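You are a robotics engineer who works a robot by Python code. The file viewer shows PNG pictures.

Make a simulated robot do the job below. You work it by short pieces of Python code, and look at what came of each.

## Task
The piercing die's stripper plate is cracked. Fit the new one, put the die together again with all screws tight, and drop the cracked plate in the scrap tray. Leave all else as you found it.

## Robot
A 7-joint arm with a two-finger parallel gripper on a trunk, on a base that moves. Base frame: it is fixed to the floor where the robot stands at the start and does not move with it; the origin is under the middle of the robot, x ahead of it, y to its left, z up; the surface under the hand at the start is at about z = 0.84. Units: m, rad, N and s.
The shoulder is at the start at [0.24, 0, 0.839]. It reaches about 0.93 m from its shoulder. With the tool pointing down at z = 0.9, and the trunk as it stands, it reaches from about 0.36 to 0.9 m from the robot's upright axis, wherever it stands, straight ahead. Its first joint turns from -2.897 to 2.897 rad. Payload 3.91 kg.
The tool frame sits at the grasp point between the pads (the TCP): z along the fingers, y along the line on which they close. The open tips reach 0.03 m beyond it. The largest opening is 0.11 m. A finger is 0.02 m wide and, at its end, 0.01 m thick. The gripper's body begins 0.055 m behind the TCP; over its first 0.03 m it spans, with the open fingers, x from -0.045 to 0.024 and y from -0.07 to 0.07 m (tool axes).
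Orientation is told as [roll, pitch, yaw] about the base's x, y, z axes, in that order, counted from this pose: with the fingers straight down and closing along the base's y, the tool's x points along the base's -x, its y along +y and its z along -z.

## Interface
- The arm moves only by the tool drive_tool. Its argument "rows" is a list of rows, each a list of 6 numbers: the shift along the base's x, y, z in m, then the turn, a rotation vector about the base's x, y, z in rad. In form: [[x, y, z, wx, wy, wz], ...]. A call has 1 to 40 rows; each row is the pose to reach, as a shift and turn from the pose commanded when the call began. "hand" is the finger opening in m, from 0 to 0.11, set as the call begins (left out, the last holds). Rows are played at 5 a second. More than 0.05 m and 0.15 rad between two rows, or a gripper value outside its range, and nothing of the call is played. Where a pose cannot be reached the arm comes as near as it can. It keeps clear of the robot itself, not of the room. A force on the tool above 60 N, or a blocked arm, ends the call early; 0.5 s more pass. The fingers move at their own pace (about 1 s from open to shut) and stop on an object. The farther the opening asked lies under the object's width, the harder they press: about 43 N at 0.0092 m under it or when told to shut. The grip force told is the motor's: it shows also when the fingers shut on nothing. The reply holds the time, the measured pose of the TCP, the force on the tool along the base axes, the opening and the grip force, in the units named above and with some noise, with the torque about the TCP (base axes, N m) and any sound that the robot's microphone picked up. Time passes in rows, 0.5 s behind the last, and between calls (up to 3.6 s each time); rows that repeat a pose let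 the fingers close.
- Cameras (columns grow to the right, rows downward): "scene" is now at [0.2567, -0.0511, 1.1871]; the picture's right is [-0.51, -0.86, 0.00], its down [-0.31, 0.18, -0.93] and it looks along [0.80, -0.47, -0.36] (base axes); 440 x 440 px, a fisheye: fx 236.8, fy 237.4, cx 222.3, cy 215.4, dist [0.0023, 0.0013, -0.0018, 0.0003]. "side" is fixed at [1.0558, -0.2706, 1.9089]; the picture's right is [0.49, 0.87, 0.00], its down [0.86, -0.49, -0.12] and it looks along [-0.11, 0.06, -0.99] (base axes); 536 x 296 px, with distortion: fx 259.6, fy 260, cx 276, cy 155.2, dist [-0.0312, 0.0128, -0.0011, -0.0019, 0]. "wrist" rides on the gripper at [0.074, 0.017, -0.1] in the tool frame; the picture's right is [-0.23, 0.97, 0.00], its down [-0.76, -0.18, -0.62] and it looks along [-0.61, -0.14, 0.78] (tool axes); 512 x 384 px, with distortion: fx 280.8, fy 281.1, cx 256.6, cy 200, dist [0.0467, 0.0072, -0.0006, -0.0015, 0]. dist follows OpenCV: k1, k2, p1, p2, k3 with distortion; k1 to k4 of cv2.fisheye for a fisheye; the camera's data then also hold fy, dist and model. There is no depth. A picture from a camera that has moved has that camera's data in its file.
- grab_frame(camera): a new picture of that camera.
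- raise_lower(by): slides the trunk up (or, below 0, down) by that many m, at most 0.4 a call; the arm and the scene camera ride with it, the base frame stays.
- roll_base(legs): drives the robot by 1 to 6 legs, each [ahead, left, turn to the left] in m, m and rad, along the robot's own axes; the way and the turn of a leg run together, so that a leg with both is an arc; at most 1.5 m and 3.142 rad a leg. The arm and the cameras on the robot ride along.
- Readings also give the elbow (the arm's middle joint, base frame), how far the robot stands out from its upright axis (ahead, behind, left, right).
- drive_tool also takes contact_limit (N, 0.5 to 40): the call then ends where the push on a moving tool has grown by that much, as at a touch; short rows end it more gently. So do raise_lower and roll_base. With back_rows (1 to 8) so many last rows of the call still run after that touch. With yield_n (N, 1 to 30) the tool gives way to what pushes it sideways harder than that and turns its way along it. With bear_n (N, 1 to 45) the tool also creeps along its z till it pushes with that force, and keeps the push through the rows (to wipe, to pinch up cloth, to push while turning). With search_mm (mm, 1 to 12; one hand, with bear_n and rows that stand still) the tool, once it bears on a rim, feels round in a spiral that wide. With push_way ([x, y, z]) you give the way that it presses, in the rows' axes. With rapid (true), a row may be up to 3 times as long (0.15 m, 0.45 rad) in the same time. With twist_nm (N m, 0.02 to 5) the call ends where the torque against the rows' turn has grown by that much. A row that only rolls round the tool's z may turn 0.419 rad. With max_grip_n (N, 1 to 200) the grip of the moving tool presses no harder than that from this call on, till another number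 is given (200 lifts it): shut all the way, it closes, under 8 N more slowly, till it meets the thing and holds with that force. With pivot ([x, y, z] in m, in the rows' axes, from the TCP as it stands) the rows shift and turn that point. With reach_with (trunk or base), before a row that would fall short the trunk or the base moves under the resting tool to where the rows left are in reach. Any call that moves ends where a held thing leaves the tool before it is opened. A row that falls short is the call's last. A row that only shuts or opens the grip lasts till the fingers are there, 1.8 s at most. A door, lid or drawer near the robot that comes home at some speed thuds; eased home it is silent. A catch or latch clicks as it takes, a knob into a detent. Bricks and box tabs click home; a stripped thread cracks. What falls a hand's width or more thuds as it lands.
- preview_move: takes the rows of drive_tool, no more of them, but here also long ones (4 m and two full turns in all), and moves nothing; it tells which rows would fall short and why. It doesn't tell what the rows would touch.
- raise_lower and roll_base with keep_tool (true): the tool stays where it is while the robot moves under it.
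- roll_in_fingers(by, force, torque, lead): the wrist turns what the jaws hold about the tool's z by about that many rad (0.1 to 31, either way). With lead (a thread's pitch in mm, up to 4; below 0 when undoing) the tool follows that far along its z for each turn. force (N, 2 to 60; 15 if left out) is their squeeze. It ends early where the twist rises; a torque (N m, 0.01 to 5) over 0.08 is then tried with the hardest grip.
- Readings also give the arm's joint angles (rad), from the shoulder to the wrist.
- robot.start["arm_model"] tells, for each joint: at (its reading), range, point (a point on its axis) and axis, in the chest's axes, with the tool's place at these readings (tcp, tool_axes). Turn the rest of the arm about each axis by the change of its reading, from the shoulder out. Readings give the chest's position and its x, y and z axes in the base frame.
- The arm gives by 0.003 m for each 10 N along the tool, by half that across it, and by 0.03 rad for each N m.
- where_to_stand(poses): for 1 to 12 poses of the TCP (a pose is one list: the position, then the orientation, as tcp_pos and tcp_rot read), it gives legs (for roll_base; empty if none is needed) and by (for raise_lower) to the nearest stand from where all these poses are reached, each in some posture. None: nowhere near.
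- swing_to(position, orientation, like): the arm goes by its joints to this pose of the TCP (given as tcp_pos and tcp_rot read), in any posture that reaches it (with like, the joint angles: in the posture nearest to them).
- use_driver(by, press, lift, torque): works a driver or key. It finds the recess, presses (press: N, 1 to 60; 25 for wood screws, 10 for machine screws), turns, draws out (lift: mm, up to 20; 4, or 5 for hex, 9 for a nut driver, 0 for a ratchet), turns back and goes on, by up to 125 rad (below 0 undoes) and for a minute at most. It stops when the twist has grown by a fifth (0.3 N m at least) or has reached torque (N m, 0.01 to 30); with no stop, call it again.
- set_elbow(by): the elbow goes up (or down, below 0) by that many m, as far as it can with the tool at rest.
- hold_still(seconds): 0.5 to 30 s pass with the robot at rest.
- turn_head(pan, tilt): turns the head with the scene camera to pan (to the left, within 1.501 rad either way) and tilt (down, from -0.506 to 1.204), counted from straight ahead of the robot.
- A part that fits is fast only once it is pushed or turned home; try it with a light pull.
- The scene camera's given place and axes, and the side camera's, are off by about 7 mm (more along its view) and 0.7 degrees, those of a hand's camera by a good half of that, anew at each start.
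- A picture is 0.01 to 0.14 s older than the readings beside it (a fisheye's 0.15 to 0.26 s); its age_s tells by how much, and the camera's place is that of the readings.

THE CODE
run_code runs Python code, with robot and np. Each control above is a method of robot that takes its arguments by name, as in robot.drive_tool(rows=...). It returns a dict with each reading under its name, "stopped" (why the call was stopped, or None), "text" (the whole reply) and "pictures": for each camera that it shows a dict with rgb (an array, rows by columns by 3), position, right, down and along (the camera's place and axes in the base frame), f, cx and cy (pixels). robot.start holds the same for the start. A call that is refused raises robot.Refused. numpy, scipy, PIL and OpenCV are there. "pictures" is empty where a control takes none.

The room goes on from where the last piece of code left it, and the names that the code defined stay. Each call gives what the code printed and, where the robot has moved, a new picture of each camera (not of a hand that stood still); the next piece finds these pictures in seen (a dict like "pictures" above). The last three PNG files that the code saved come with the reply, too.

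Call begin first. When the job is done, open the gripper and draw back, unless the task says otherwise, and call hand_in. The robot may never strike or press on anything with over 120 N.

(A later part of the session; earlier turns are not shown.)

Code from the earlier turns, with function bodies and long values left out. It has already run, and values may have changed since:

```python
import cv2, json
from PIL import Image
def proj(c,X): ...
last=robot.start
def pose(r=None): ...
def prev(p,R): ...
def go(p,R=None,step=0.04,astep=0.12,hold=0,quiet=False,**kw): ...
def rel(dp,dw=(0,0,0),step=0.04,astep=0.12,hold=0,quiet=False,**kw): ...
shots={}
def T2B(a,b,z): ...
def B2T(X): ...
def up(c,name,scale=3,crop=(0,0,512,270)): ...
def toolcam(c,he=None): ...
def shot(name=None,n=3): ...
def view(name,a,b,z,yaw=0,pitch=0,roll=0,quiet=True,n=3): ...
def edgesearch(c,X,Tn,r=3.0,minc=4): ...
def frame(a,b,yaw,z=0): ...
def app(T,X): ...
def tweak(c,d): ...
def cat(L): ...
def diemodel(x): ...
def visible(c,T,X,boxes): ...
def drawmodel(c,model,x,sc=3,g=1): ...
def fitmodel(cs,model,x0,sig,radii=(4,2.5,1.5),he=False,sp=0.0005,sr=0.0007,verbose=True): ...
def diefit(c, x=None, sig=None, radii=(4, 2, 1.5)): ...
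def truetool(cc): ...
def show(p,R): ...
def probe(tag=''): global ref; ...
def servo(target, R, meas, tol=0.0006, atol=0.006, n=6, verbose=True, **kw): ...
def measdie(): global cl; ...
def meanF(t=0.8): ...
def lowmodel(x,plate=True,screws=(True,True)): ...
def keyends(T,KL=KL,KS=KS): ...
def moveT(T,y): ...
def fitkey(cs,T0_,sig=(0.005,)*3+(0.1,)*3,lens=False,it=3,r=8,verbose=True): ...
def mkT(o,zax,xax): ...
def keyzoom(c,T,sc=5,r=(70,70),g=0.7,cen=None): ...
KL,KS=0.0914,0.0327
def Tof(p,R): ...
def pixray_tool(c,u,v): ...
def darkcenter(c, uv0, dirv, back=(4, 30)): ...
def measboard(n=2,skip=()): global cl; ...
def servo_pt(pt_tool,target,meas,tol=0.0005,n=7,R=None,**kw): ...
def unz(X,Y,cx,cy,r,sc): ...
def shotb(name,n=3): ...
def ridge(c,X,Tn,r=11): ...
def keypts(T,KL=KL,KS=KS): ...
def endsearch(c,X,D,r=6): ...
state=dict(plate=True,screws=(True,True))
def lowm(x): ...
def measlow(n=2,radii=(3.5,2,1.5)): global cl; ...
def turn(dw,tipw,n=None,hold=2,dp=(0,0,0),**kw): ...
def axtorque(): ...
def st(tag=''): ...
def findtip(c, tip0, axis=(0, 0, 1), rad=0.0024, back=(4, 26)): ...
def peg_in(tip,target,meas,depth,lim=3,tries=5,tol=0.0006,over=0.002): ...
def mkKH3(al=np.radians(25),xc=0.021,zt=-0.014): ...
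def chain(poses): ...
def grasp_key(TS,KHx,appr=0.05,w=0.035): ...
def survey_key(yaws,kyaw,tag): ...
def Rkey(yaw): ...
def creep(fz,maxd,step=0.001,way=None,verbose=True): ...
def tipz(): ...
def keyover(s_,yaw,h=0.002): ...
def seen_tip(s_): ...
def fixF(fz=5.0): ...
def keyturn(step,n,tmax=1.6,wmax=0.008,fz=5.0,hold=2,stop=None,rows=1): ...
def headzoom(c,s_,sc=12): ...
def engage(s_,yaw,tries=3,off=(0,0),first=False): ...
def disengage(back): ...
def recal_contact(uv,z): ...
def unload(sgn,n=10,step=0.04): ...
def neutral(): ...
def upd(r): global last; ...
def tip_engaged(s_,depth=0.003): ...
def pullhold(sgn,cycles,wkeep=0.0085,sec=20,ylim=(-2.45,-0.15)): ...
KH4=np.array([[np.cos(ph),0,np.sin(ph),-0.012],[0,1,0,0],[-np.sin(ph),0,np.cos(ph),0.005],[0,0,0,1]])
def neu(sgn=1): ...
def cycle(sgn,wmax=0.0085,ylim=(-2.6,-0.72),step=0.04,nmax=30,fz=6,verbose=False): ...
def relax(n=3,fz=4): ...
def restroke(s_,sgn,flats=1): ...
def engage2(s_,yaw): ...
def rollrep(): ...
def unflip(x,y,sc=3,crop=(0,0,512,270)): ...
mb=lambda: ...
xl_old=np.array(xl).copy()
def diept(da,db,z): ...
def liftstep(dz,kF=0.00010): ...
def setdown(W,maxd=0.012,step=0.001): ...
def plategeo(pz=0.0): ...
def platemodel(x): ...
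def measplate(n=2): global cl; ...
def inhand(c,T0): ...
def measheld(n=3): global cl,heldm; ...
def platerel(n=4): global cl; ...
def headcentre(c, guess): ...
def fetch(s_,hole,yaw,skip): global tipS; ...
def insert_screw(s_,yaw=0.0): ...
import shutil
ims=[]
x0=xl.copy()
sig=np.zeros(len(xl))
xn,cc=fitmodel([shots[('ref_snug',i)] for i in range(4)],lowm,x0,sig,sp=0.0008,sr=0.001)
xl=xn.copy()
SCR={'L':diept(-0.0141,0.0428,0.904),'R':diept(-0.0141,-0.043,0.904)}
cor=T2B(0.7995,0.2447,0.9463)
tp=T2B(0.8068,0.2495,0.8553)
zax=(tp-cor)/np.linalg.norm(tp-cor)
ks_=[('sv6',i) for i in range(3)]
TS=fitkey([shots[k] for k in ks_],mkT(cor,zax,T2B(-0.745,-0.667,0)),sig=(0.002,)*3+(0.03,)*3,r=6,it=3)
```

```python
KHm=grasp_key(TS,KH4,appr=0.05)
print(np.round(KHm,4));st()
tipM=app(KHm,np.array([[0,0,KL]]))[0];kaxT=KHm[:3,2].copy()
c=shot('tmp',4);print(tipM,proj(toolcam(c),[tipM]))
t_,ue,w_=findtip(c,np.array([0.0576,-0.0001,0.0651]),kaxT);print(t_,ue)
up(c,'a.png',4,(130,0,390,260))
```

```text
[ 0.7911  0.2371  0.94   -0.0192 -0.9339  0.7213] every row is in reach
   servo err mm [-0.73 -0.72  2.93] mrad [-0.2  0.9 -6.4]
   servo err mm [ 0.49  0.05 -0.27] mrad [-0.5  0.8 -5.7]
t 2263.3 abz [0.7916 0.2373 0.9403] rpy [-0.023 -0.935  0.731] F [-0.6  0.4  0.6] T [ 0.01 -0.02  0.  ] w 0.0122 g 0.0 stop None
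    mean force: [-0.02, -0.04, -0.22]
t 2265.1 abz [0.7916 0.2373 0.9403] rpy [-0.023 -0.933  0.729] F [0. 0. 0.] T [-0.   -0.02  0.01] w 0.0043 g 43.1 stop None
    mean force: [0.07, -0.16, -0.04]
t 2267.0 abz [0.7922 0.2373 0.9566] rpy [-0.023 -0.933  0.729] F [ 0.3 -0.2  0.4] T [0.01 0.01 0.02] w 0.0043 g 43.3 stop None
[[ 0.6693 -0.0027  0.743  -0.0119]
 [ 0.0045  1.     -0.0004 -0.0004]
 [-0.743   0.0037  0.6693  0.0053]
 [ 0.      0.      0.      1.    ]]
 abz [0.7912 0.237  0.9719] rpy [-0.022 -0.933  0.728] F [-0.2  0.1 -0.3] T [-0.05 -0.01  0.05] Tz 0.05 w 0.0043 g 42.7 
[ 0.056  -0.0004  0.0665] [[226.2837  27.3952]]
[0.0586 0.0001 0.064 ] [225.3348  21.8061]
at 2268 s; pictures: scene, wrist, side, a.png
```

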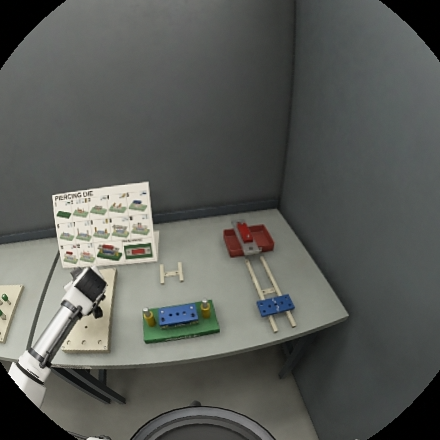

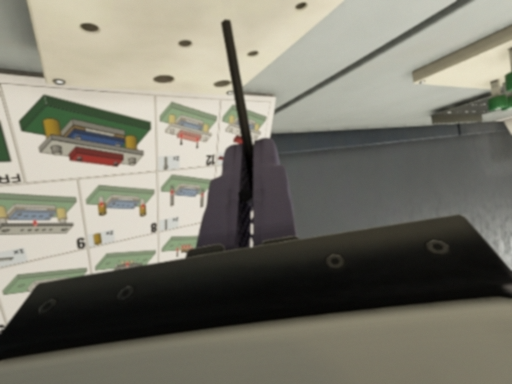

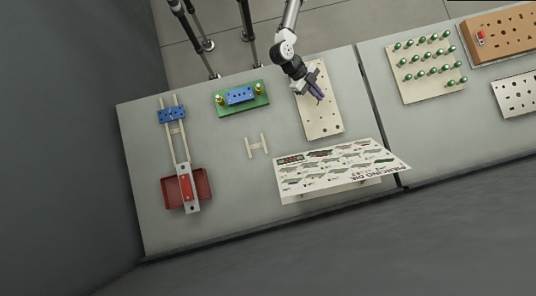

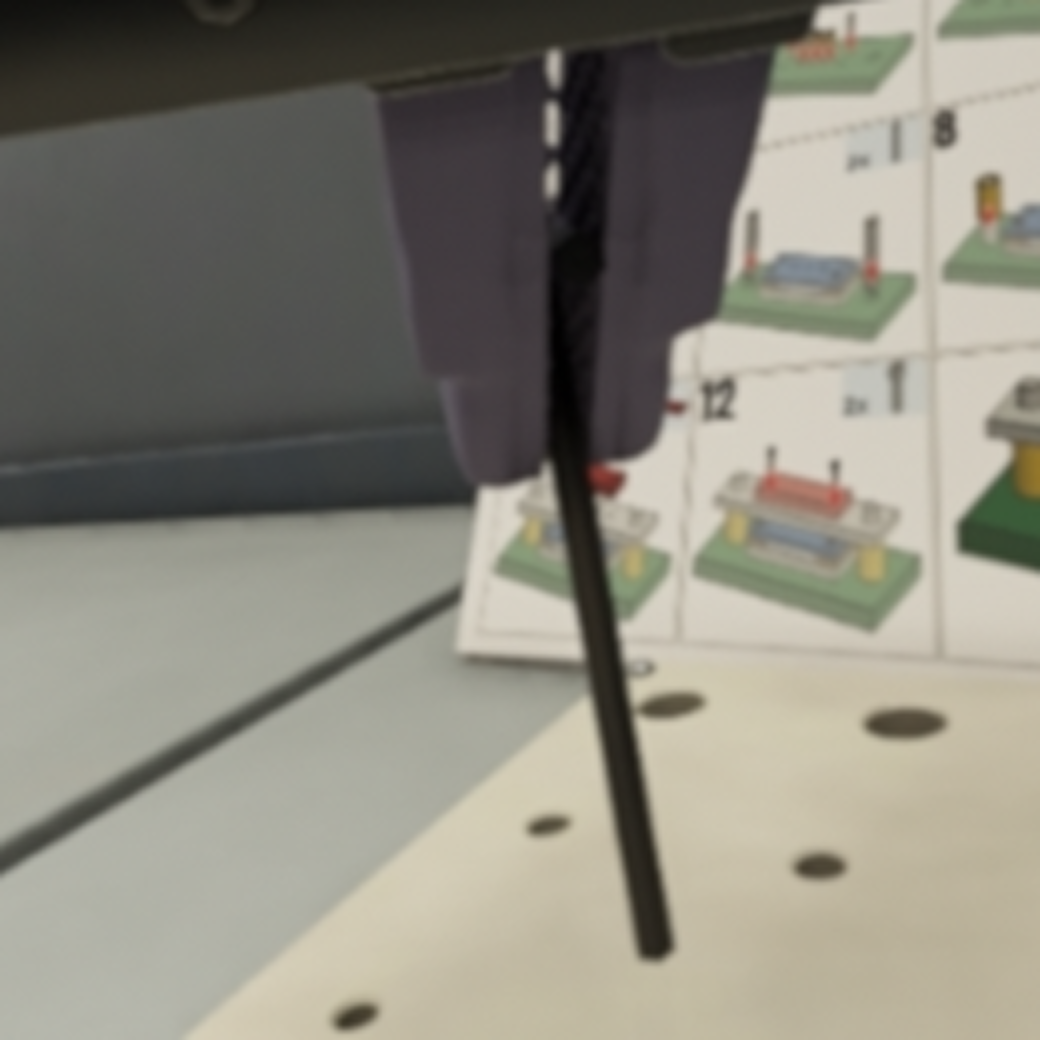

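```python
tipT=np.array([0.058,-0.0001,0.0659])
ENG={'R':T2B(0.6799,-0.0937,0.901),'L':T2B(0.6781,-0.0079,0.901)}
def over(s_,yaw,h=0.06):
    R=Rkey(yaw);tg=ENG[s_].copy();tg[2]=0.904
    t=prev(tg+[0,0,h]-R@tipT,R);assert 'every row' in t,t
    go(tg+[0,0,h]-R@tipT,R,quiet=True);go(tg+[0,0,0.008]-R@tipT,R,step=0.012,hold=1,quiet=True,contact_limit=5);assert not last['stopped']
def findhex(s_,yaw,sgn):
    ok=engage2(s_,yaw)
    for i in range(24):
        if tipz()<0.9022 or abs(axtorque())>0.15: break
        p,R=pose();e=ENG[s_]-(p+R@tipT);e[2]=0;d=fixF(7)+np.clip(e*0.25,-0.0004,0.0004)
        turn([0,0,sgn*0.05],R@tipT,n=1,hold=2,dp=d);print('  yaw %.3f tipz %.4f'%(show(*pose())[5],tipz()),'off',np.round(B2T(-e)[:2]*1000,1),'F',np.round(B2T(last['mean force']),1),'Tz %.2f'%axtorque())
    return tipz()<0.9025
rel([0,0,0.09],quiet=True)
R=Rkey(-0.9);go(T2B(0.78,0.1,1.0)-R@tipT,R,quiet=True)
over('L',-0.6)
ok=findhex('L',-0.6,-1);print(ok)
c=shot('tmp',2);up(c,'a.png',6,(160,0,320,120))
```

```text
['the tool went since the first touch: [0.002, -0.0023, -0.001]']
searched abz [ 0.6718 -0.0048  0.9923] rpy [ 0.009 -0.825 -0.595] F [0.9 0.9 6.7] T [0.25 0.13 0.01] Tz -0.00 w 0.0043 g 42.9 
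   tipz 0.9050
  yaw -0.660 tipz 0.9049 off [ 1.5 -1.5] F [-1.8  3.2  8.4] Tz 0.01
  yaw -0.710 tipz 0.9048 off [ 1.4 -1.8] F [-1.3  2.6  7.8] Tz 0.02
  yaw -0.757 tipz 0.9045 off [ 0.4 -2.3] F [-0.3  1.1  8. ] Tz 0.01
  yaw -0.804 tipz 0.9052 off [ 1.6 -1.2] F [1.  0.7 8.1] Tz -0.00
  yaw -0.862 tipz 0.9052 off [ 0.3 -1.9] F [0.4 0.8 7.8] Tz 0.00
  yaw -0.907 tipz 0.9040 off [ 0.2 -2. ] F [ 1.  -0.4  8.1] Tz 0.04
  yaw -0.956 tipz 0.9051 off [ 1.3 -2.1] F [ 0.6 -1.   5.2] Tz -0.02
  yaw -1.013 tipz 0.9049 off [ 1.5 -1.6] F [ 1.1 -1.1  6.4] Tz -0.02
  yaw -1.049 tipz 0.9038 off [ 1.5 -1.4] F [ 2.  -1.2  5.2] Tz 0.02
  yaw -1.108 tipz 0.9057 off [ 1.3 -3.3] F [ 1.5 -2.9  6.9] Tz -0.00
  yaw -1.151 tipz 0.9057 off [ 2.  -2.7] F [ 1.2 -2.8  4.4] Tz 0.00
  yaw -1.205 tipz 0.9040 off [ 1.8 -2.6] F [ 1.8 -1.7  4.6] Tz -0.04
  yaw -1.253 tipz 0.9029 off [-0.  -3.1] F [ 1.6 -2.3  2. ] Tz 0.00
  yaw -1.305 tipz 0.9029 off [ 0.3 -3.2] F [ 1.  -2.4  2.7] Tz -0.02
  yaw -1.350 tipz 0.9027 off [ 0.3 -3.2] F [ 0.8 -2.3  4.7] Tz 0.04
  yaw -1.406 tipz 0.9029 off [ 0.2 -2.3] F [ 1.2 -3.4  2.4] Tz 0.03
  yaw -1.453 tipz 0.9028 off [ 0.4 -2.6] F [ 0.2 -2.9  5.5] Tz 0.08
  yaw -1.499 tipz 0.9013 off [-0.5 -1.9] F [-0.5 -2.1  5.4] Tz 0.13
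True
at 2310 s; pictures: scene, wrist, side, a.png
```

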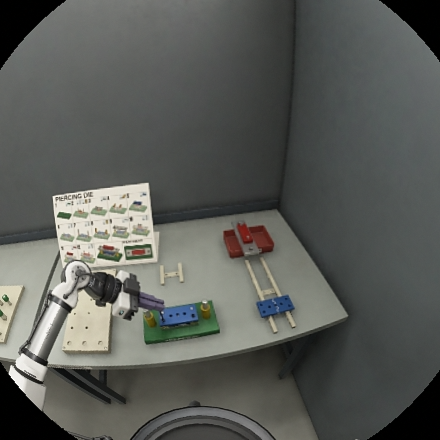

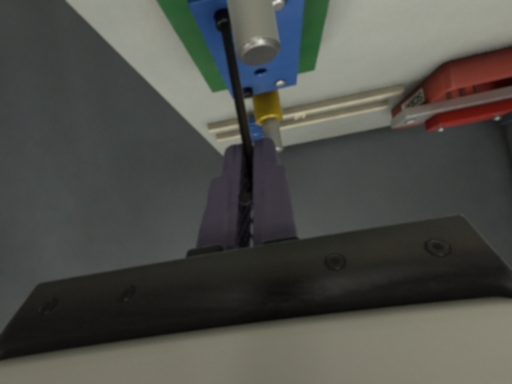

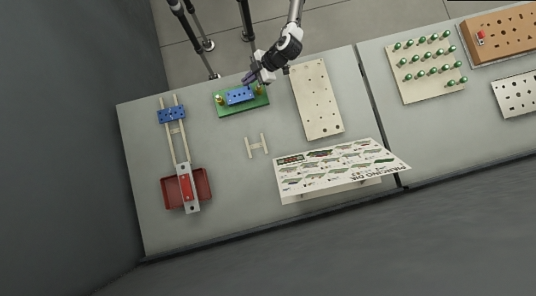

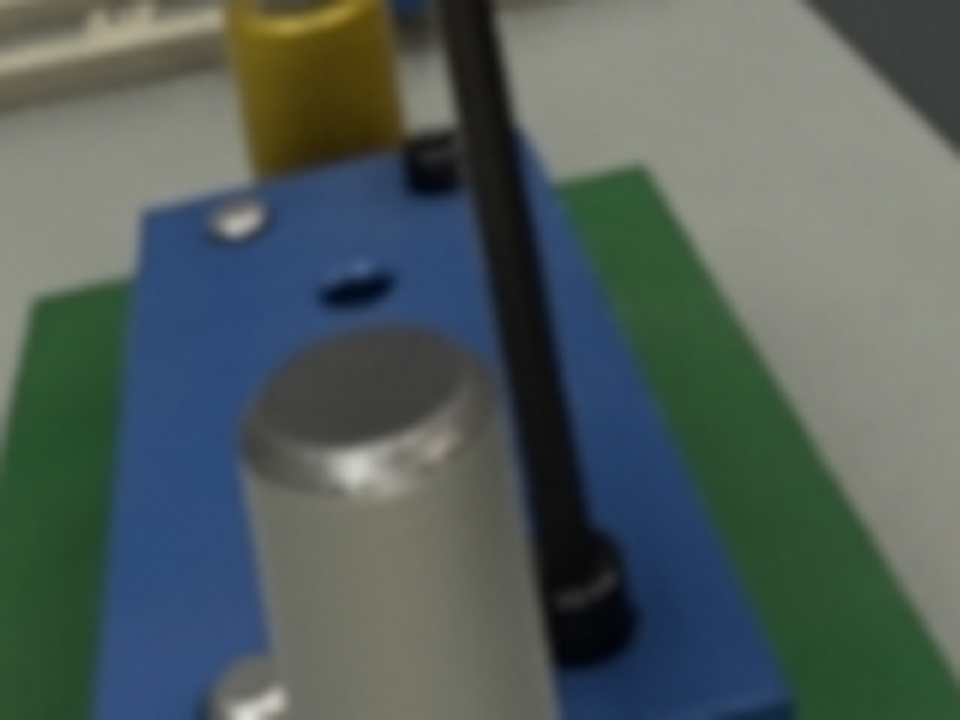

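```python
TLOG={'L':[],'R':[]};FL={'L':0,'R':0};EDGE0={'L':-1.43};MID={}
def stroke(s_,tmax=1.5,wmax=0.008,step=0.06,ymin=-2.45):
    out=[]
    for i in range(40):
        y=show(*pose())[5]
        if y-step<ymin: break
        turn([0,0,-step],pose()[1]@tipT,n=1,hold=2,dp=fixF(6))
        th=EDGE0[s_]-neu(-1)+FL[s_]*np.pi/3;out.append((th,axtorque(),last['width']*1000))
        if last['stopped']: print(last['stopped']);break
        if last['width']>wmax or axtorque()>tmax: break
        if axtorque()>1.0: step=min(step,0.04)
    TLOG[s_]+=out;print(np.round(np.array(out).T,2));st('end of stroke')
def leave(s_,sgn=-1,up_=0.0):
    edge=neu(sgn);mid=edge-sgn*0.125;MID[s_]=mid
    turn([0,0,mid-show(*pose())[5]],pose()[1]@tipT,n=3,hold=3,dp=fixF(5));relax();st('mid')
    p,R=pose();ENG[s_]=p+R@tipT;print('   socket by readings',np.round(B2T(ENG[s_]),4),'mid %.3f'%mid)
    rel([0,0,0.008],step=0.0015,hold=2,quiet=True,contact_limit=14);st('out')
    if up_: rel([0,0,up_],step=0.015,quiet=True)
stroke('L')
leave('L',up_=0.05)
```

```text
[[0.12 0.18 0.24 0.29 0.36 0.41 0.47 0.53 0.59 0.66 0.71 0.77 0.83 0.88 0.95]
 [0.15 0.12 0.2  0.18 0.18 0.2  0.25 0.24 0.25 0.25 0.26 0.25 0.28 0.3  0.31]
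 [4.3  4.3  4.3  4.3  4.3  4.3  4.3  4.3  4.3  4.3  4.3  4.3  4.3  4.5  4.5 ]]
end of stroke abz [ 0.6849 -0.0022  0.9902] rpy [-0.006 -0.841 -2.394] F [-0.4  1.1  5.6] T [-0.15  0.2   0.3 ] Tz 0.31 w 0.0045 g 43.5 
mid abz [ 0.6839 -0.0018  0.9902] rpy [-0.01  -0.837 -2.259] F [-0.8  0.7  5.7] T [ 0.04  0.1  -0.01] Tz 0.00 w 0.0041 g 42.9 
   socket by readings [ 0.6769 -0.0091  0.903 ] mid -2.251
out abz [ 0.6865 -0.0022  0.9946] rpy [-0.008 -0.838 -2.258] F [-0.3  0.7  0. ] T [-0.02  0.    0.03] Tz 0.04 w 0.0041 g 43.2
at 2326 s; pictures: scene, wrist, side
```

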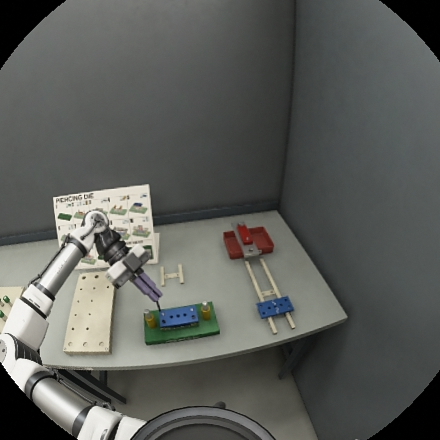

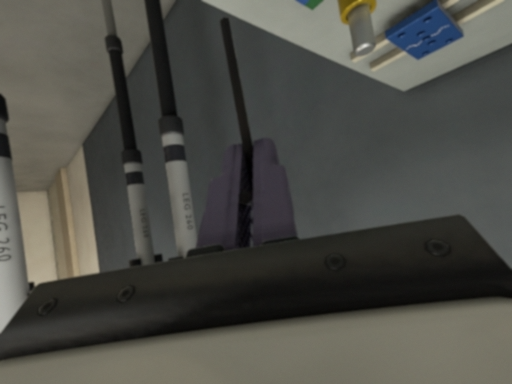

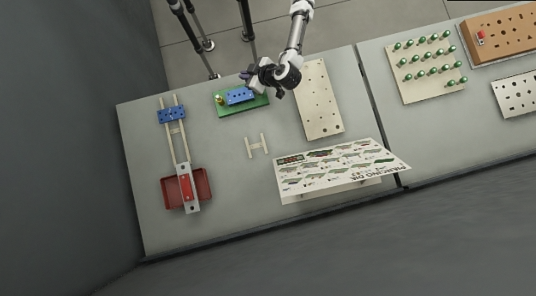

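```python
tipT=np.array([0.0588,-0.0001,0.0646])   # the socket readings put the tip about 1.5 mm nearer
c=shot('tmp',3);print(findtip(c,tipT,kaxT))
ENG['L']=T2B(0.6778,-0.0080,0.902)
R=Rkey(-1.3);go(T2B(0.679,-0.06,0.975)-R@tipT,R,quiet=True)
over('R',-0.78,h=0.05)
ok=findhex('R',-0.78,-1);print(ok)
c=shot('tmp',2);up(c,'a.png',6,(160,0,320,120))
```

```text
(array([0.0629, 0.0004, 0.0601]), array([222.6946,  12.401 ]), np.float64(9.190058533102274))
['the tool went since the first touch: [-0.0002, -0.0015, -0.0004]']
searched abz [ 0.6733 -0.0886  0.9915] rpy [ 0.017 -0.846 -0.817] F [-1.5 -0.9  6.6] T [-0.13 -0.18  0.03] Tz 0.05 w 0.0041 g 42.8 
   tipz 0.9047
  yaw -0.838 tipz 0.9053 off [ 0.5 -1.1] F [ 1.1 -2.6  8. ] Tz 0.01
  yaw -0.893 tipz 0.9053 off [ 0.6 -1.4] F [ 1.4 -1.1  7.1] Tz 0.01
  yaw -0.942 tipz 0.9057 off [ 0.4 -1.5] F [ 0.5 -2.1  7.7] Tz -0.03
  yaw -0.988 tipz 0.9044 off [-0.  -0.3] F [ 0.2 -2.   7.3] Tz 0.01
  yaw -1.042 tipz 0.9044 off [-0.2 -1.7] F [-0.7 -1.5  7.4] Tz -0.05
  yaw -1.094 tipz 0.9056 off [-0.2 -1.4] F [ 1.2 -2.9  7.5] Tz -0.02
  yaw -1.142 tipz 0.9053 off [-0.2 -0. ] F [ 0.6 -2.5  6.9] Tz -0.01
  yaw -1.196 tipz 0.9053 off [ 1.3 -0.4] F [ 0.3 -2.1  7. ] Tz 0.03
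  yaw -1.240 tipz 0.9044 off [ 0.9 -0.5] F [ 0.5 -2.6  7.3] Tz -0.02
  yaw -1.291 tipz 0.9056 off [-1. -1.] F [ 0.2 -2.   8. ] Tz 0.02
  yaw -1.338 tipz 0.9046 off [-0.5  0.6] F [-0.9 -1.8  7.3] Tz -0.01
  yaw -1.395 tipz 0.9046 off [-0.3 -0.8] F [-0.7 -0.9  7. ] Tz -0.00
  yaw -1.441 tipz 0.9053 off [-0.2 -0.7] F [-1.3 -1.5  7.1] Tz 0.00
  yaw -1.485 tipz 0.9052 off [0.9 0.4] F [ 0.1 -1.   2.5] Tz 0.02
  yaw -1.547 tipz 0.9052 off [0.7 0.4] F [ 0.  -1.5  3.4] Tz -0.01
  yaw -1.596 tipz 0.9023 off [0.5 0.5] F [ 0.1 -0.5  0.3] Tz 0.01
  yaw -1.643 tipz 0.9023 off [-0.3 -1.2] F [0.4 0.3 5.3] Tz 0.04
  yaw -1.695 tipz 0.9023 off [-0.5 -1.2] F [1.  0.3 7.7] Tz 0.01
  yaw -1.740 tipz 0.9028 off [-0.5 -1. ] F [-0.2  0.4  8.3] Tz 0.03
  yaw -1.782 tipz 0.9030 off [-0.6 -0.1] F [ 0.8 -0.9  8.3] Tz 0.16
False
at 2369 s; pictures: scene, wrist, side, a.png
```

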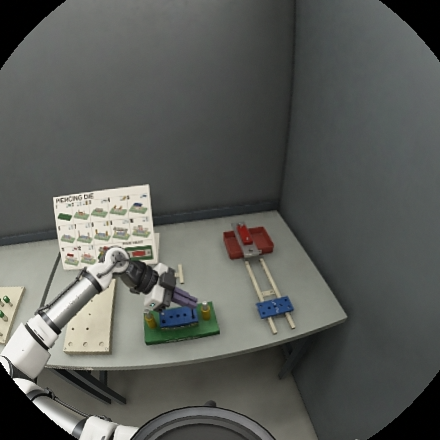

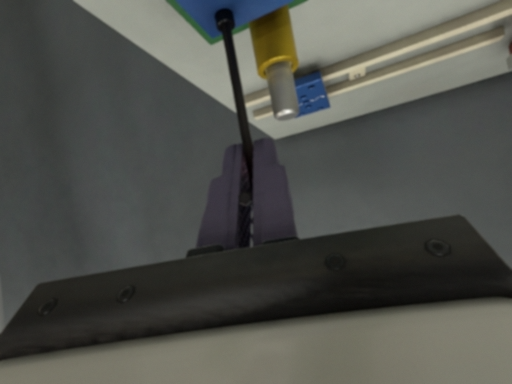

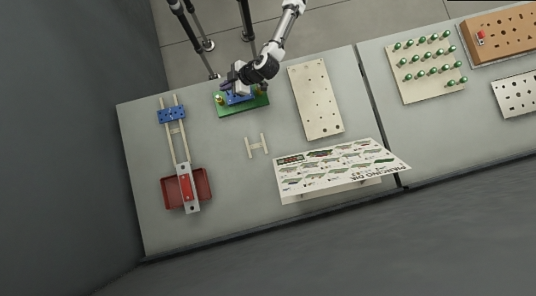

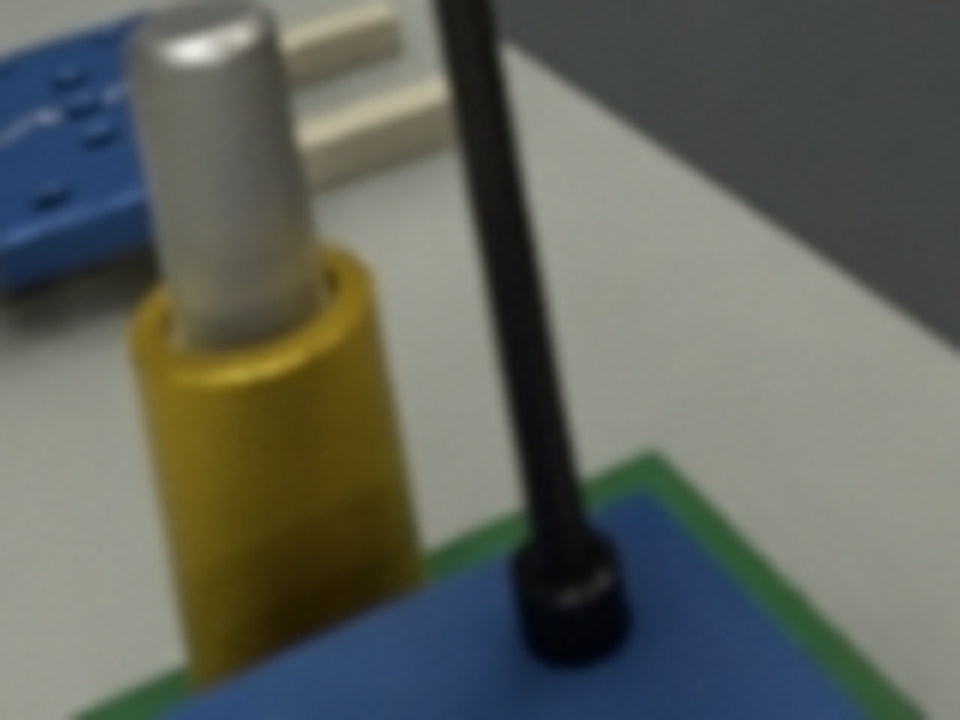

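```python
tipT=tipT+kaxT*0.0013
EDGE0['R']=-1.77
stroke('R')
FL['R']=1
leave('R')
ok=engage2('R',MID['R']+np.pi/3);print(ok)
if ok: stroke('R')
```

```text
[[0.06 0.12 0.18 0.24 0.3  0.35 0.42 0.47 0.53 0.59 0.64]
 [0.22 0.22 0.26 0.27 0.27 0.26 0.29 0.31 0.31 0.34 0.47]
 [4.1  4.1  4.1  4.1  4.5  4.5  4.5  4.5  4.5  4.5  4.5 ]]
end of stroke abz [ 0.6879 -0.0871  0.9885] rpy [ 0.01  -0.85  -2.433] F [-0.5 -0.2  7.8] T [-0.2   0.28  0.47] Tz 0.47 w 0.0045 g 42.4 
mid abz [ 0.6851 -0.0861  0.9885] rpy [ 0.011 -0.841 -2.306] F [-0.5  0.1  5.6] T [-0.04  0.03 -0.02] Tz -0.02 w 0.0043 g 43.3 
   socket by readings [ 0.6796 -0.0932  0.9003] mid -2.283
out abz [ 0.6865 -0.085   0.9958] rpy [ 0.01  -0.837 -2.304] F [-0.1 -0.3 -0.4] T [ 0.01 -0.03 -0.04] Tz -0.04 w 0.0043 g 42.8 
['the tool went since the first touch: [0.0011, -0.001, -0.0002]']
searched abz [ 0.6791 -0.0852  0.9891] rpy [-0.009 -0.822 -1.256] F [-1.7  0.6  6.5] T [ 0.26  0.28 -0.06] Tz -0.05 w 0.0042 g 43.1 
   tipz 0.9008
True
[[ 0.57  0.62  0.67  0.71  0.77  0.84  0.91  0.96  1.    1.08  1.14  1.21  1.26  1.32  1.38  1.44  1.5   1.56  1.61  1.68]
 [-0.01  0.16  0.24  0.61  0.52  0.42  0.38  0.45  0.77  0.44  0.44  0.45  0.42  0.49  0.45  0.51  0.44  0.47  0.51  0.47]
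 [ 4.3   4.4   4.4   4.4   4.5   4.5   4.4   4.4   4.5   4.4   4.4   4.4   4.4   4.4   4.4   4.4   4.4   4.4   4.4   4.4 ]]
end of stroke abz [ 0.6876 -0.0862  0.9892] rpy [ 0.005 -0.846 -2.423] F [-1.5 -0.5  4.6] T [-0.19  0.18  0.46] Tz 0.47 w 0.0044 g 43.1
at 2418 s; pictures: scene, wrist, side
```

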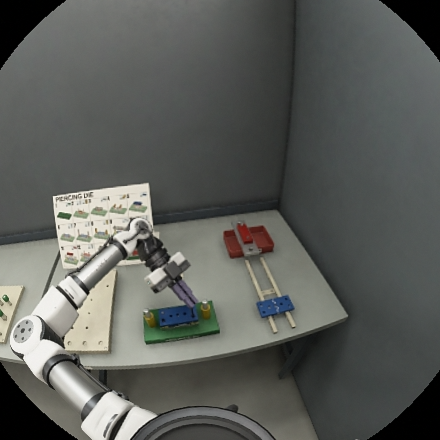

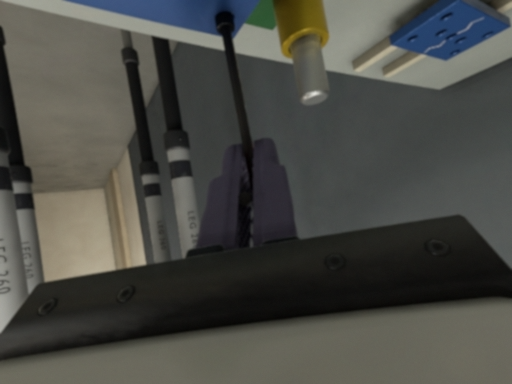

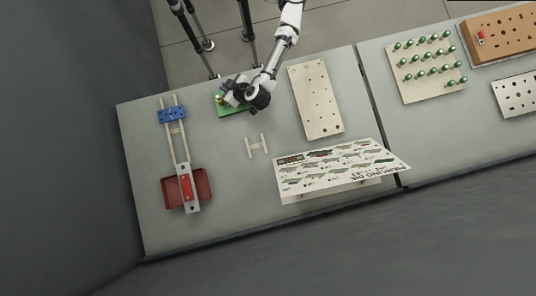

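```python
def stroke(s_,thmax=9,tmax=1.1,wmax=0.007,step=0.06,ymin=-2.45):
    out=[]
    for i in range(40):
        y=show(*pose())[5]
        if y-step<ymin: break
        turn([0,0,-step],pose()[1]@tipT,n=1,hold=2,dp=fixF(6))
        th=EDGE0[s_]-neu(-1)+FL[s_]*np.pi/3;out.append((th,axtorque(),last['width']*1000))
        if last['stopped']: print(last['stopped']);break
        if last['width']>wmax or axtorque()>tmax or th>thmax: break
    TLOG[s_]+=out;print(np.round(np.array(out).T,2));st('end of stroke')
leave('R',up_=0.05)
R=Rkey(-1.4);go(T2B(0.679,-0.05,0.975)-R@tipT,R,quiet=True)
FL['L']=1;yw=MID['L']+np.pi/3
over('L',yw,h=0.06)
ok=engage2('L',yw);print(ok)
if ok:
    stroke('L')
    leave('L');FL['L']=2
    ok=engage2('L',MID['L']+np.pi/3);print(ok)
    if ok: stroke('L',thmax=3.2)
```

```text
mid abz [ 0.6857 -0.0864  0.9885] rpy [ 0.007 -0.84  -2.302] F [ 0.6 -0.5  5.2] T [-0.1  -0.01  0.01] Tz 0.00 w 0.0042 g 42.9 
   socket by readings [ 0.6801 -0.0932  0.9003] mid -2.277
out abz [ 0.6856 -0.086   0.998 ] rpy [ 0.002 -0.839 -2.297] F [-0.1 -0.1 -0.3] T [ 0.03 -0.03 -0.02] Tz -0.02 w 0.0042 g 43.2 
['the tool went since the first touch: [-0.0002, -0.0007, -0.0002]']
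searched abz [0.6743 0.0004 0.9884] rpy [ 0.007 -0.829 -1.22 ] F [-0.2  1.   6.5] T [ 0.27 -0.   -0.04] Tz -0.04 w 0.0042 g 42.6 
   tipz 0.9001
True
[[0.88 0.93 0.98 1.03 1.09 1.15 1.2  1.27 1.33 1.38 1.45 1.5  1.56 1.62 1.68 1.75 1.8  1.85 1.92 1.97 2.04]
 [0.04 0.08 0.3  0.27 0.33 0.32 0.38 0.37 0.34 0.42 0.38 0.43 0.4  0.35 0.46 0.38 0.44 0.51 0.5  0.51 0.48]
 [4.2  4.2  4.2  4.6  4.6  4.6  4.6  4.6  4.6  4.6  4.6  4.6  4.6  4.6  4.6  4.6  4.6  4.6  4.6  4.6  4.6 ]]
end of stroke abz [ 0.687  -0.0009  0.9894] rpy [ 0.011 -0.844 -2.45 ] F [ 3.1 -1.4  8.4] T [-0.13 -0.02  0.51] Tz 0.48 w 0.0046 g 42.7 
mid abz [ 0.6863 -0.0006  0.9894] rpy [-0.004 -0.84  -2.31 ] F [-0.4  1.6  6.1] T [ 0.05  0.06 -0.02] Tz -0.01 w 0.004 g 43.0 
   socket by readings [ 0.6801 -0.0069  0.9012] mid -2.297
out abz [ 0.685  -0.0006  0.9946] rpy [ 0.    -0.839 -2.311] F [-0.2  0.1 -0.6] T [ 0.02 -0.01  0.  ] Tz 0.00 w 0.004 g 43.1 
['the tool went since the first touch: [0.0001, 0.0044, -0.004]']
searched abz [0.6765 0.0055 0.988 ] rpy [-0.029 -0.851 -1.222] F [-0.4  0.8  6.5] T [-0.21  0.21 -0.04] Tz -0.04 w 0.004 g 42.7 
   tipz 0.8999
True
[[ 1.95  1.99  2.04  2.1   2.15  2.19  2.26  2.33  2.39  2.46  2.51  2.57  2.64  2.65  2.71]
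 [-0.01  0.39  0.48  0.47  0.74  0.92  0.85  0.75  0.63  0.61  0.59  0.59  0.61  1.04  1.13]
 [ 4.    4.4   4.4   4.4   4.5   4.5   4.5   4.5   4.5   4.5   4.5   4.4   4.4   4.7   4.7 ]]
end of stroke abz [0.685  0.0016 0.9878] rpy [-0.014 -0.84  -2.107] F [-0.1 -1.1  4. ] T [-0.01 -0.31  1.14] Tz 1.13 w 0.0047 g 43.0
at 2503 s; pictures: scene, wrist, side
```

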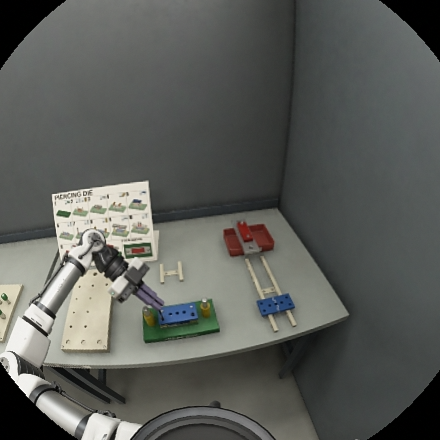

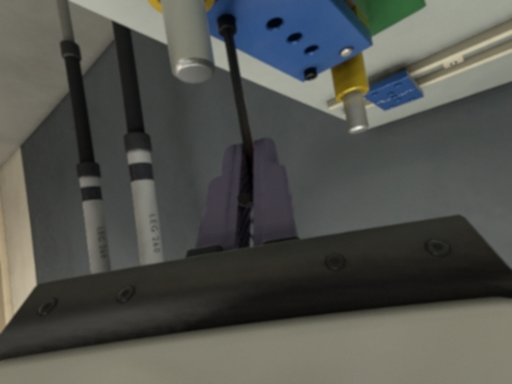

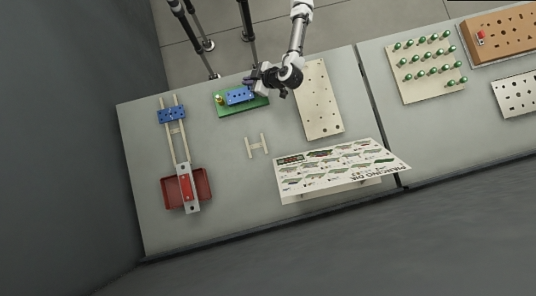

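```python
meanF(1.0);st()
leave('L',up_=0.03)
R=Rkey(-1.2);go(T2B(0.665,0.0,0.96)-R@tipT,R,hold=3,quiet=True)
c1=shot('chk1',4)
R=Rkey(-0.6);go(T2B(0.63,-0.02,0.96)-R@tipT,R,hold=3,quiet=True)
c2=shot('chk2',4)
sig=np.zeros(len(xl));sig[:3]=[0.003,0.003,0.03];sig[26:29]=[0.001,0.001,0.01]
xn,cc=fitmodel([c1,c2],lowm,xl,sig,radii=(8,5,3,2,1.5),sp=0.0008,sr=0.001)
print(np.round((xn-xl)*1000,2))
Image.fromarray(np.vstack([drawmodel(c,lowm,xn,3)[350:] for c in cc])).save('a.png')
import matplotlib;matplotlib.use('Agg')
```

```text
abz [0.685  0.0015 0.9878] mean F [ 1.11 -1.66  3.84] T [-0.07 -0.33  0.89] w 0.0047
 abz [0.685  0.0015 0.9878] rpy [-0.015 -0.839 -2.116] F [ 1.1 -1.7  3.8] T [-0.07 -0.33  0.89] Tz 0.87 w 0.0047 g 43.2 
mid abz [0.6822 0.0027 0.9882] rpy [-0.016 -0.843 -1.971] F [ 1.5 -1.3  3. ] T [-0.15 -0.11 -0.01] Tz -0.03 w 0.0044 g 42.9 
   socket by readings [ 0.6775 -0.0052  0.9   ] mid -1.942
out abz [0.6827 0.0022 0.9939] rpy [-0.027 -0.839 -1.964] F [-0.3  0.2 -0.2] T [0.   0.   0.01] Tz 0.01 w 0.0044 g 42.5 
fit [ 0.6912 -0.0483  0.0169  0.0275  0.0545  0.9002  0.02    0.0046  0.0142  0.0431  0.0032  0.899   0.0052  0.9019 -0.0143  0.0425 -0.0142 -0.043   0.0533  0.1084  0.8666  0.0816  0.9457  0.0069
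  0.9153  0.0127  0.0001 -0.0016  0.0006] n [133, 125] cost/pt 0.286
[-1.27  2.06 -4.09  0.    0.    0.    0.    0.    0.    0.    0.    0.    0.    0.    0.    0.    0.    0.    0.    0.    0.    0.    0.    0.    0.    0.    0.74 -1.19 -0.72]
Traceback (most recent call last):
  File "code172", line 11, in <module>
    import matplotlib;matplotlib.use('Agg')
    ^^^^^^^^^^^^^^^^^
ModuleNotFoundError: No module named 'matplotlib'
at 2512 s; pictures: scene, wrist, side, a.png
```

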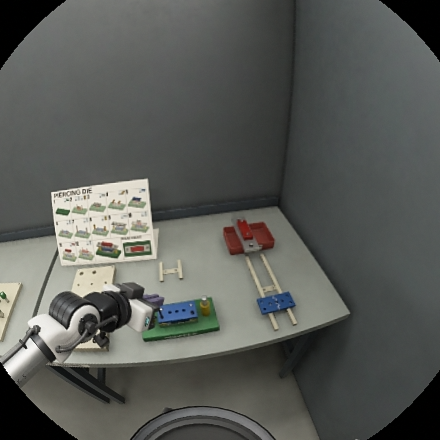

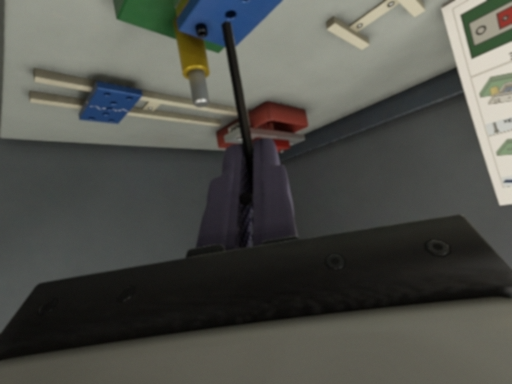

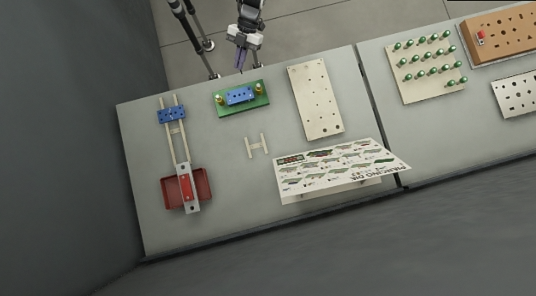

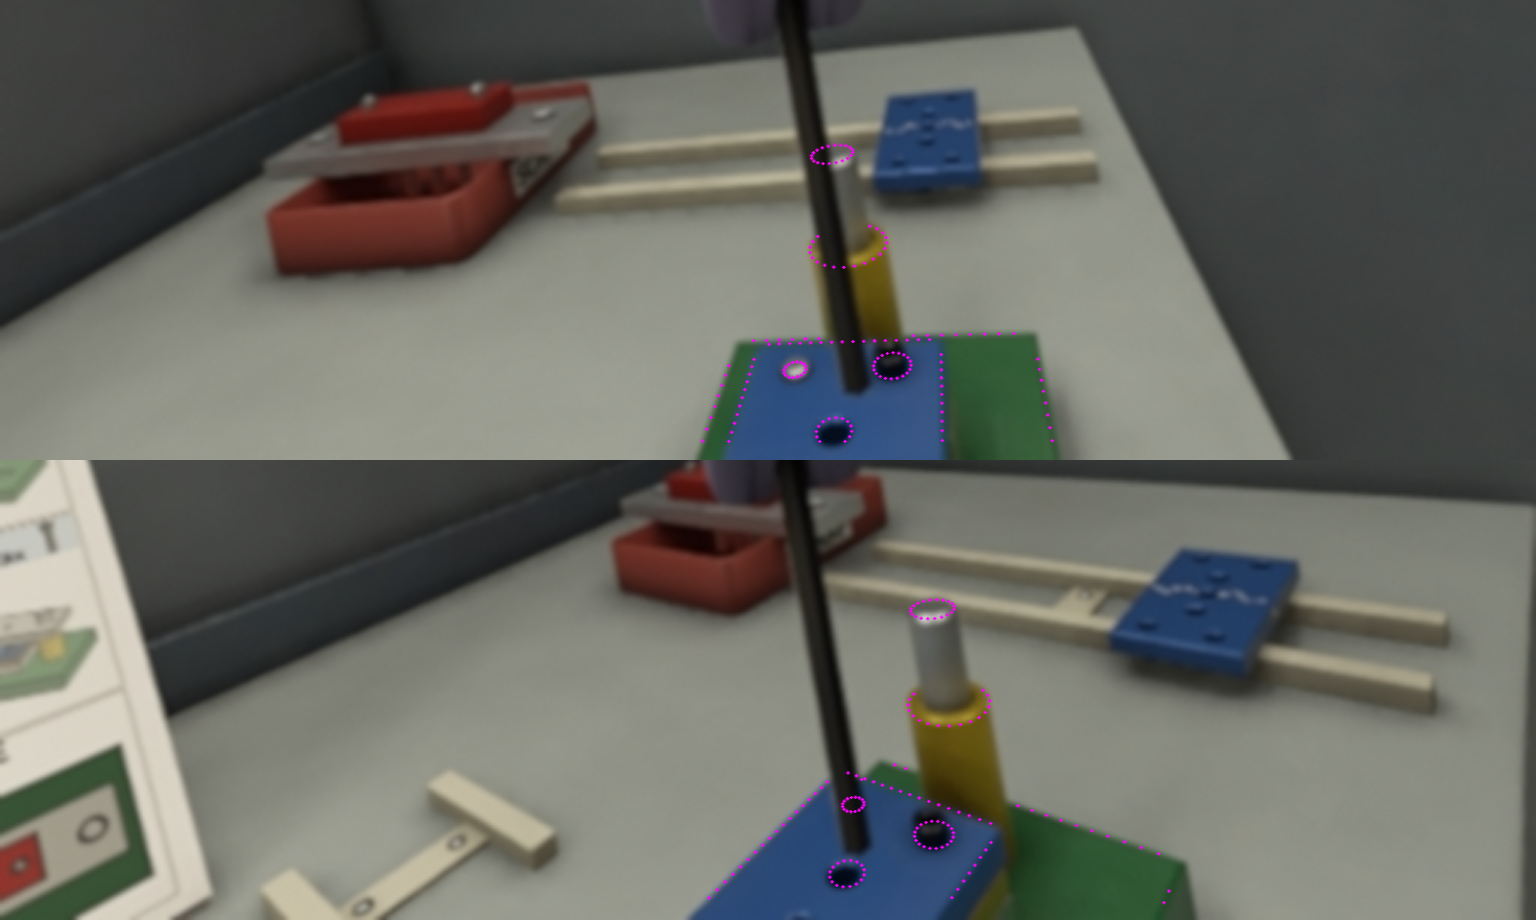

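```python
c=shot('tmp',3);print(findtip(c,tipT,kaxT),proj(toolcam(c),[tipT]))
ENG['L']=T2B(0.6778,-0.0070,0.901)
FL['L']=3;yw=MID['L']+np.pi/3
over('L',yw,h=0.05)
ok=engage2('L',yw);print(ok)
if ok:
    relax();st()
    stroke('L',thmax=3.2,tmax=1.35,step=0.04)
c=shot('tmp',2);up(c,'a.png',6,(160,0,320,120))
```

```text
(array([ 0.0574, -0.0006,  0.0681]), array([225.3929,  23.7994]), np.float64(9.028051186352968)) [[224.5228  18.7997]]
['the tool went since the first touch: [0.0012, 0.0032, -0.0039]']
searched abz [0.6704 0.0023 0.9878] rpy [-0.004 -0.857 -0.877] F [-1.   0.5  6.5] T [ 0.08  0.17 -0.01] Tz -0.00 w 0.0044 g 42.9 
   tipz 0.8998
True
 abz [0.6701 0.0021 0.9878] rpy [ 0.003 -0.857 -0.896] F [-2.8  1.5  7.6] T [0.05 0.15 0.  ] Tz 0.01 w 0.0044 g 43.1 
[[2.65 2.69 2.72 2.73 2.76 2.78 2.82 2.86 2.86 2.94 2.98 3.01 3.  ]
 [0.04 0.03 0.14 0.39 0.62 0.86 0.94 0.89 1.31 0.73 0.75 0.99 1.36]
 [4.4  4.4  4.4  4.3  4.3  4.4  4.4  4.4  4.9  4.7  4.7  4.7  5.4 ]]
end of stroke abz [0.675  0.0038 0.9887] rpy [ 0.013 -0.853 -1.384] F [-1.1 -2.6  5.2] T [ 0.34 -0.15  1.34] Tz 1.36 w 0.0054 g 42.8
at 2548 s; pictures: scene, wrist, side, a.png
```

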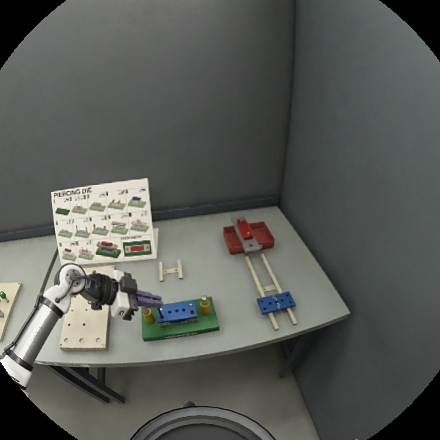

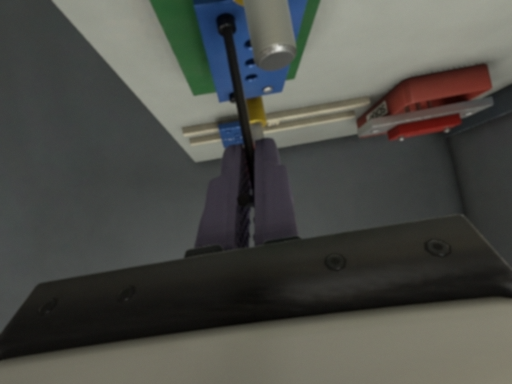

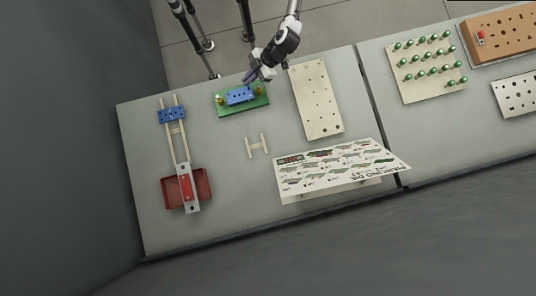

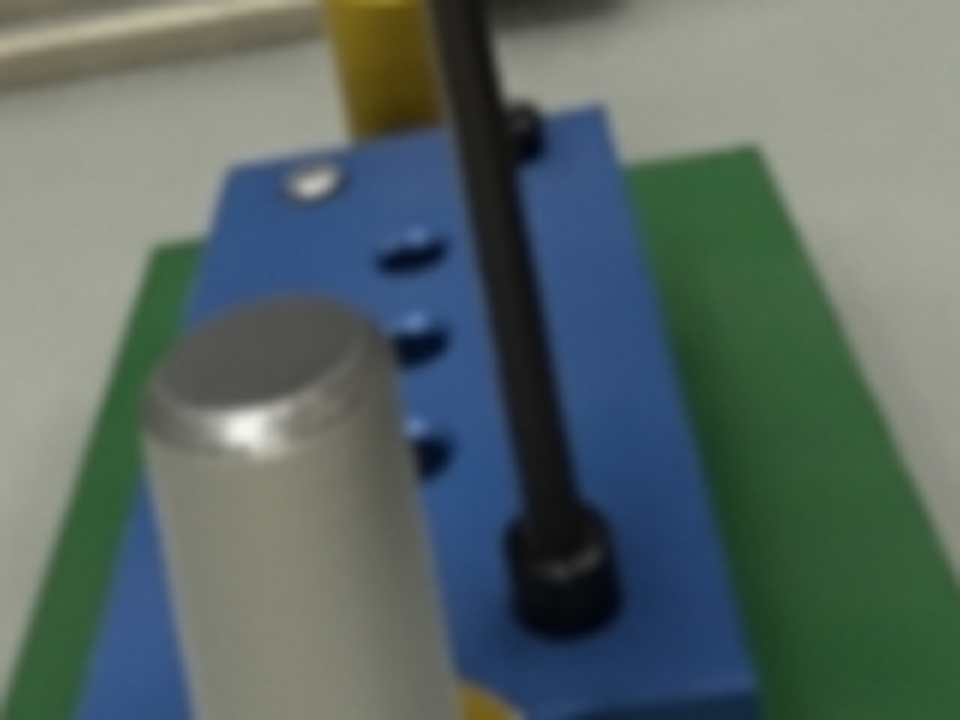

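```python
leave('L',up_=0.03)
c=shot('tmp',4);t_,ue,w_=findtip(c,tipT,kaxT);print(t_,ue,tipT)
up(c,'b.png',4,(130,0,390,260))
if np.linalg.norm(t_-tipT)<0.006: tipT=(t_*0.8+tipT*0.2)
rel([0,0,0.02],quiet=True)
R=Rkey(-1.25);go(T2B(0.679,-0.06,0.975)-R@tipT,R,quiet=True)
FL['R']=2;yw=MID['R']+np.pi/3
over('R',yw,h=0.05)
ok=engage2('R',yw);print(ok)
if ok:
    relax();st()
    stroke('R',thmax=2.6,tmax=1.45,wmax=0.0075,step=0.05)
c=shot('tmp',2);up(c,'a.png',6,(160,0,320,120))
```

```text
mid abz [0.6733 0.0042 0.9869] rpy [ 0.011 -0.863 -1.203] F [0.3 0.9 5.1] T [ 0.01 -0.06  0.01] Tz 0.00 w 0.0045 g 43.0 
   socket by readings [ 0.6778 -0.0058  0.8989] mid -1.165
out abz [0.673  0.0013 0.994 ] rpy [ 0.006 -0.864 -1.202] F [-0.  -0.   0.3] T [0.   0.02 0.  ] Tz 0.00 w 0.0045 g 43.3 
[0.0578 0.     0.0676] [226.26    22.6319] [ 0.0598 -0.0001  0.0655]
['the tool went since the first touch: [0.0012, -0.0001, -0.0001]']
searched abz [ 0.6783 -0.0845  0.9894] rpy [-0.008 -0.832 -1.249] F [-1.4  0.6  6.5] T [0.33 0.35 0.02] Tz 0.03 w 0.0044 g 43.2 
   tipz 0.9011
True
 abz [ 0.6778 -0.0845  0.9894] rpy [-0.004 -0.837 -1.234] F [-2.4  2.7  6.1] T [ 0.13  0.19 -0.02] Tz -0.00 w 0.0043 g 43.4 
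[[1.6  1.65 1.66 1.72 1.76 1.81 1.86 1.89 1.94 1.99 2.04 2.07 2.09 2.16 2.25 2.29 2.31 2.37 2.41 2.46 2.51 2.53 2.53]
 [0.02 0.08 0.48 0.48 0.57 0.57 0.52 0.82 0.82 0.86 0.88 1.15 1.23 1.05 0.64 0.83 1.14 1.1  1.1  1.06 1.01 1.4  1.5 ]
 [4.3  4.3  4.4  4.4  4.4  4.4  4.4  4.5  4.5  4.5  4.5  4.6  5.1  5.   4.5  4.5  4.6  4.8  4.8  4.8  5.   5.2  6.5 ]]
end of stroke abz [ 0.6874 -0.0864  0.9879] rpy [ 0.009 -0.839 -2.339] F [-3.   2.6  5.5] T [-0.14 -0.18  1.46] Tz 1.50 w 0.0065 g 43.3
at 2596 s; pictures: scene, wrist, side, b.png, a.png
```

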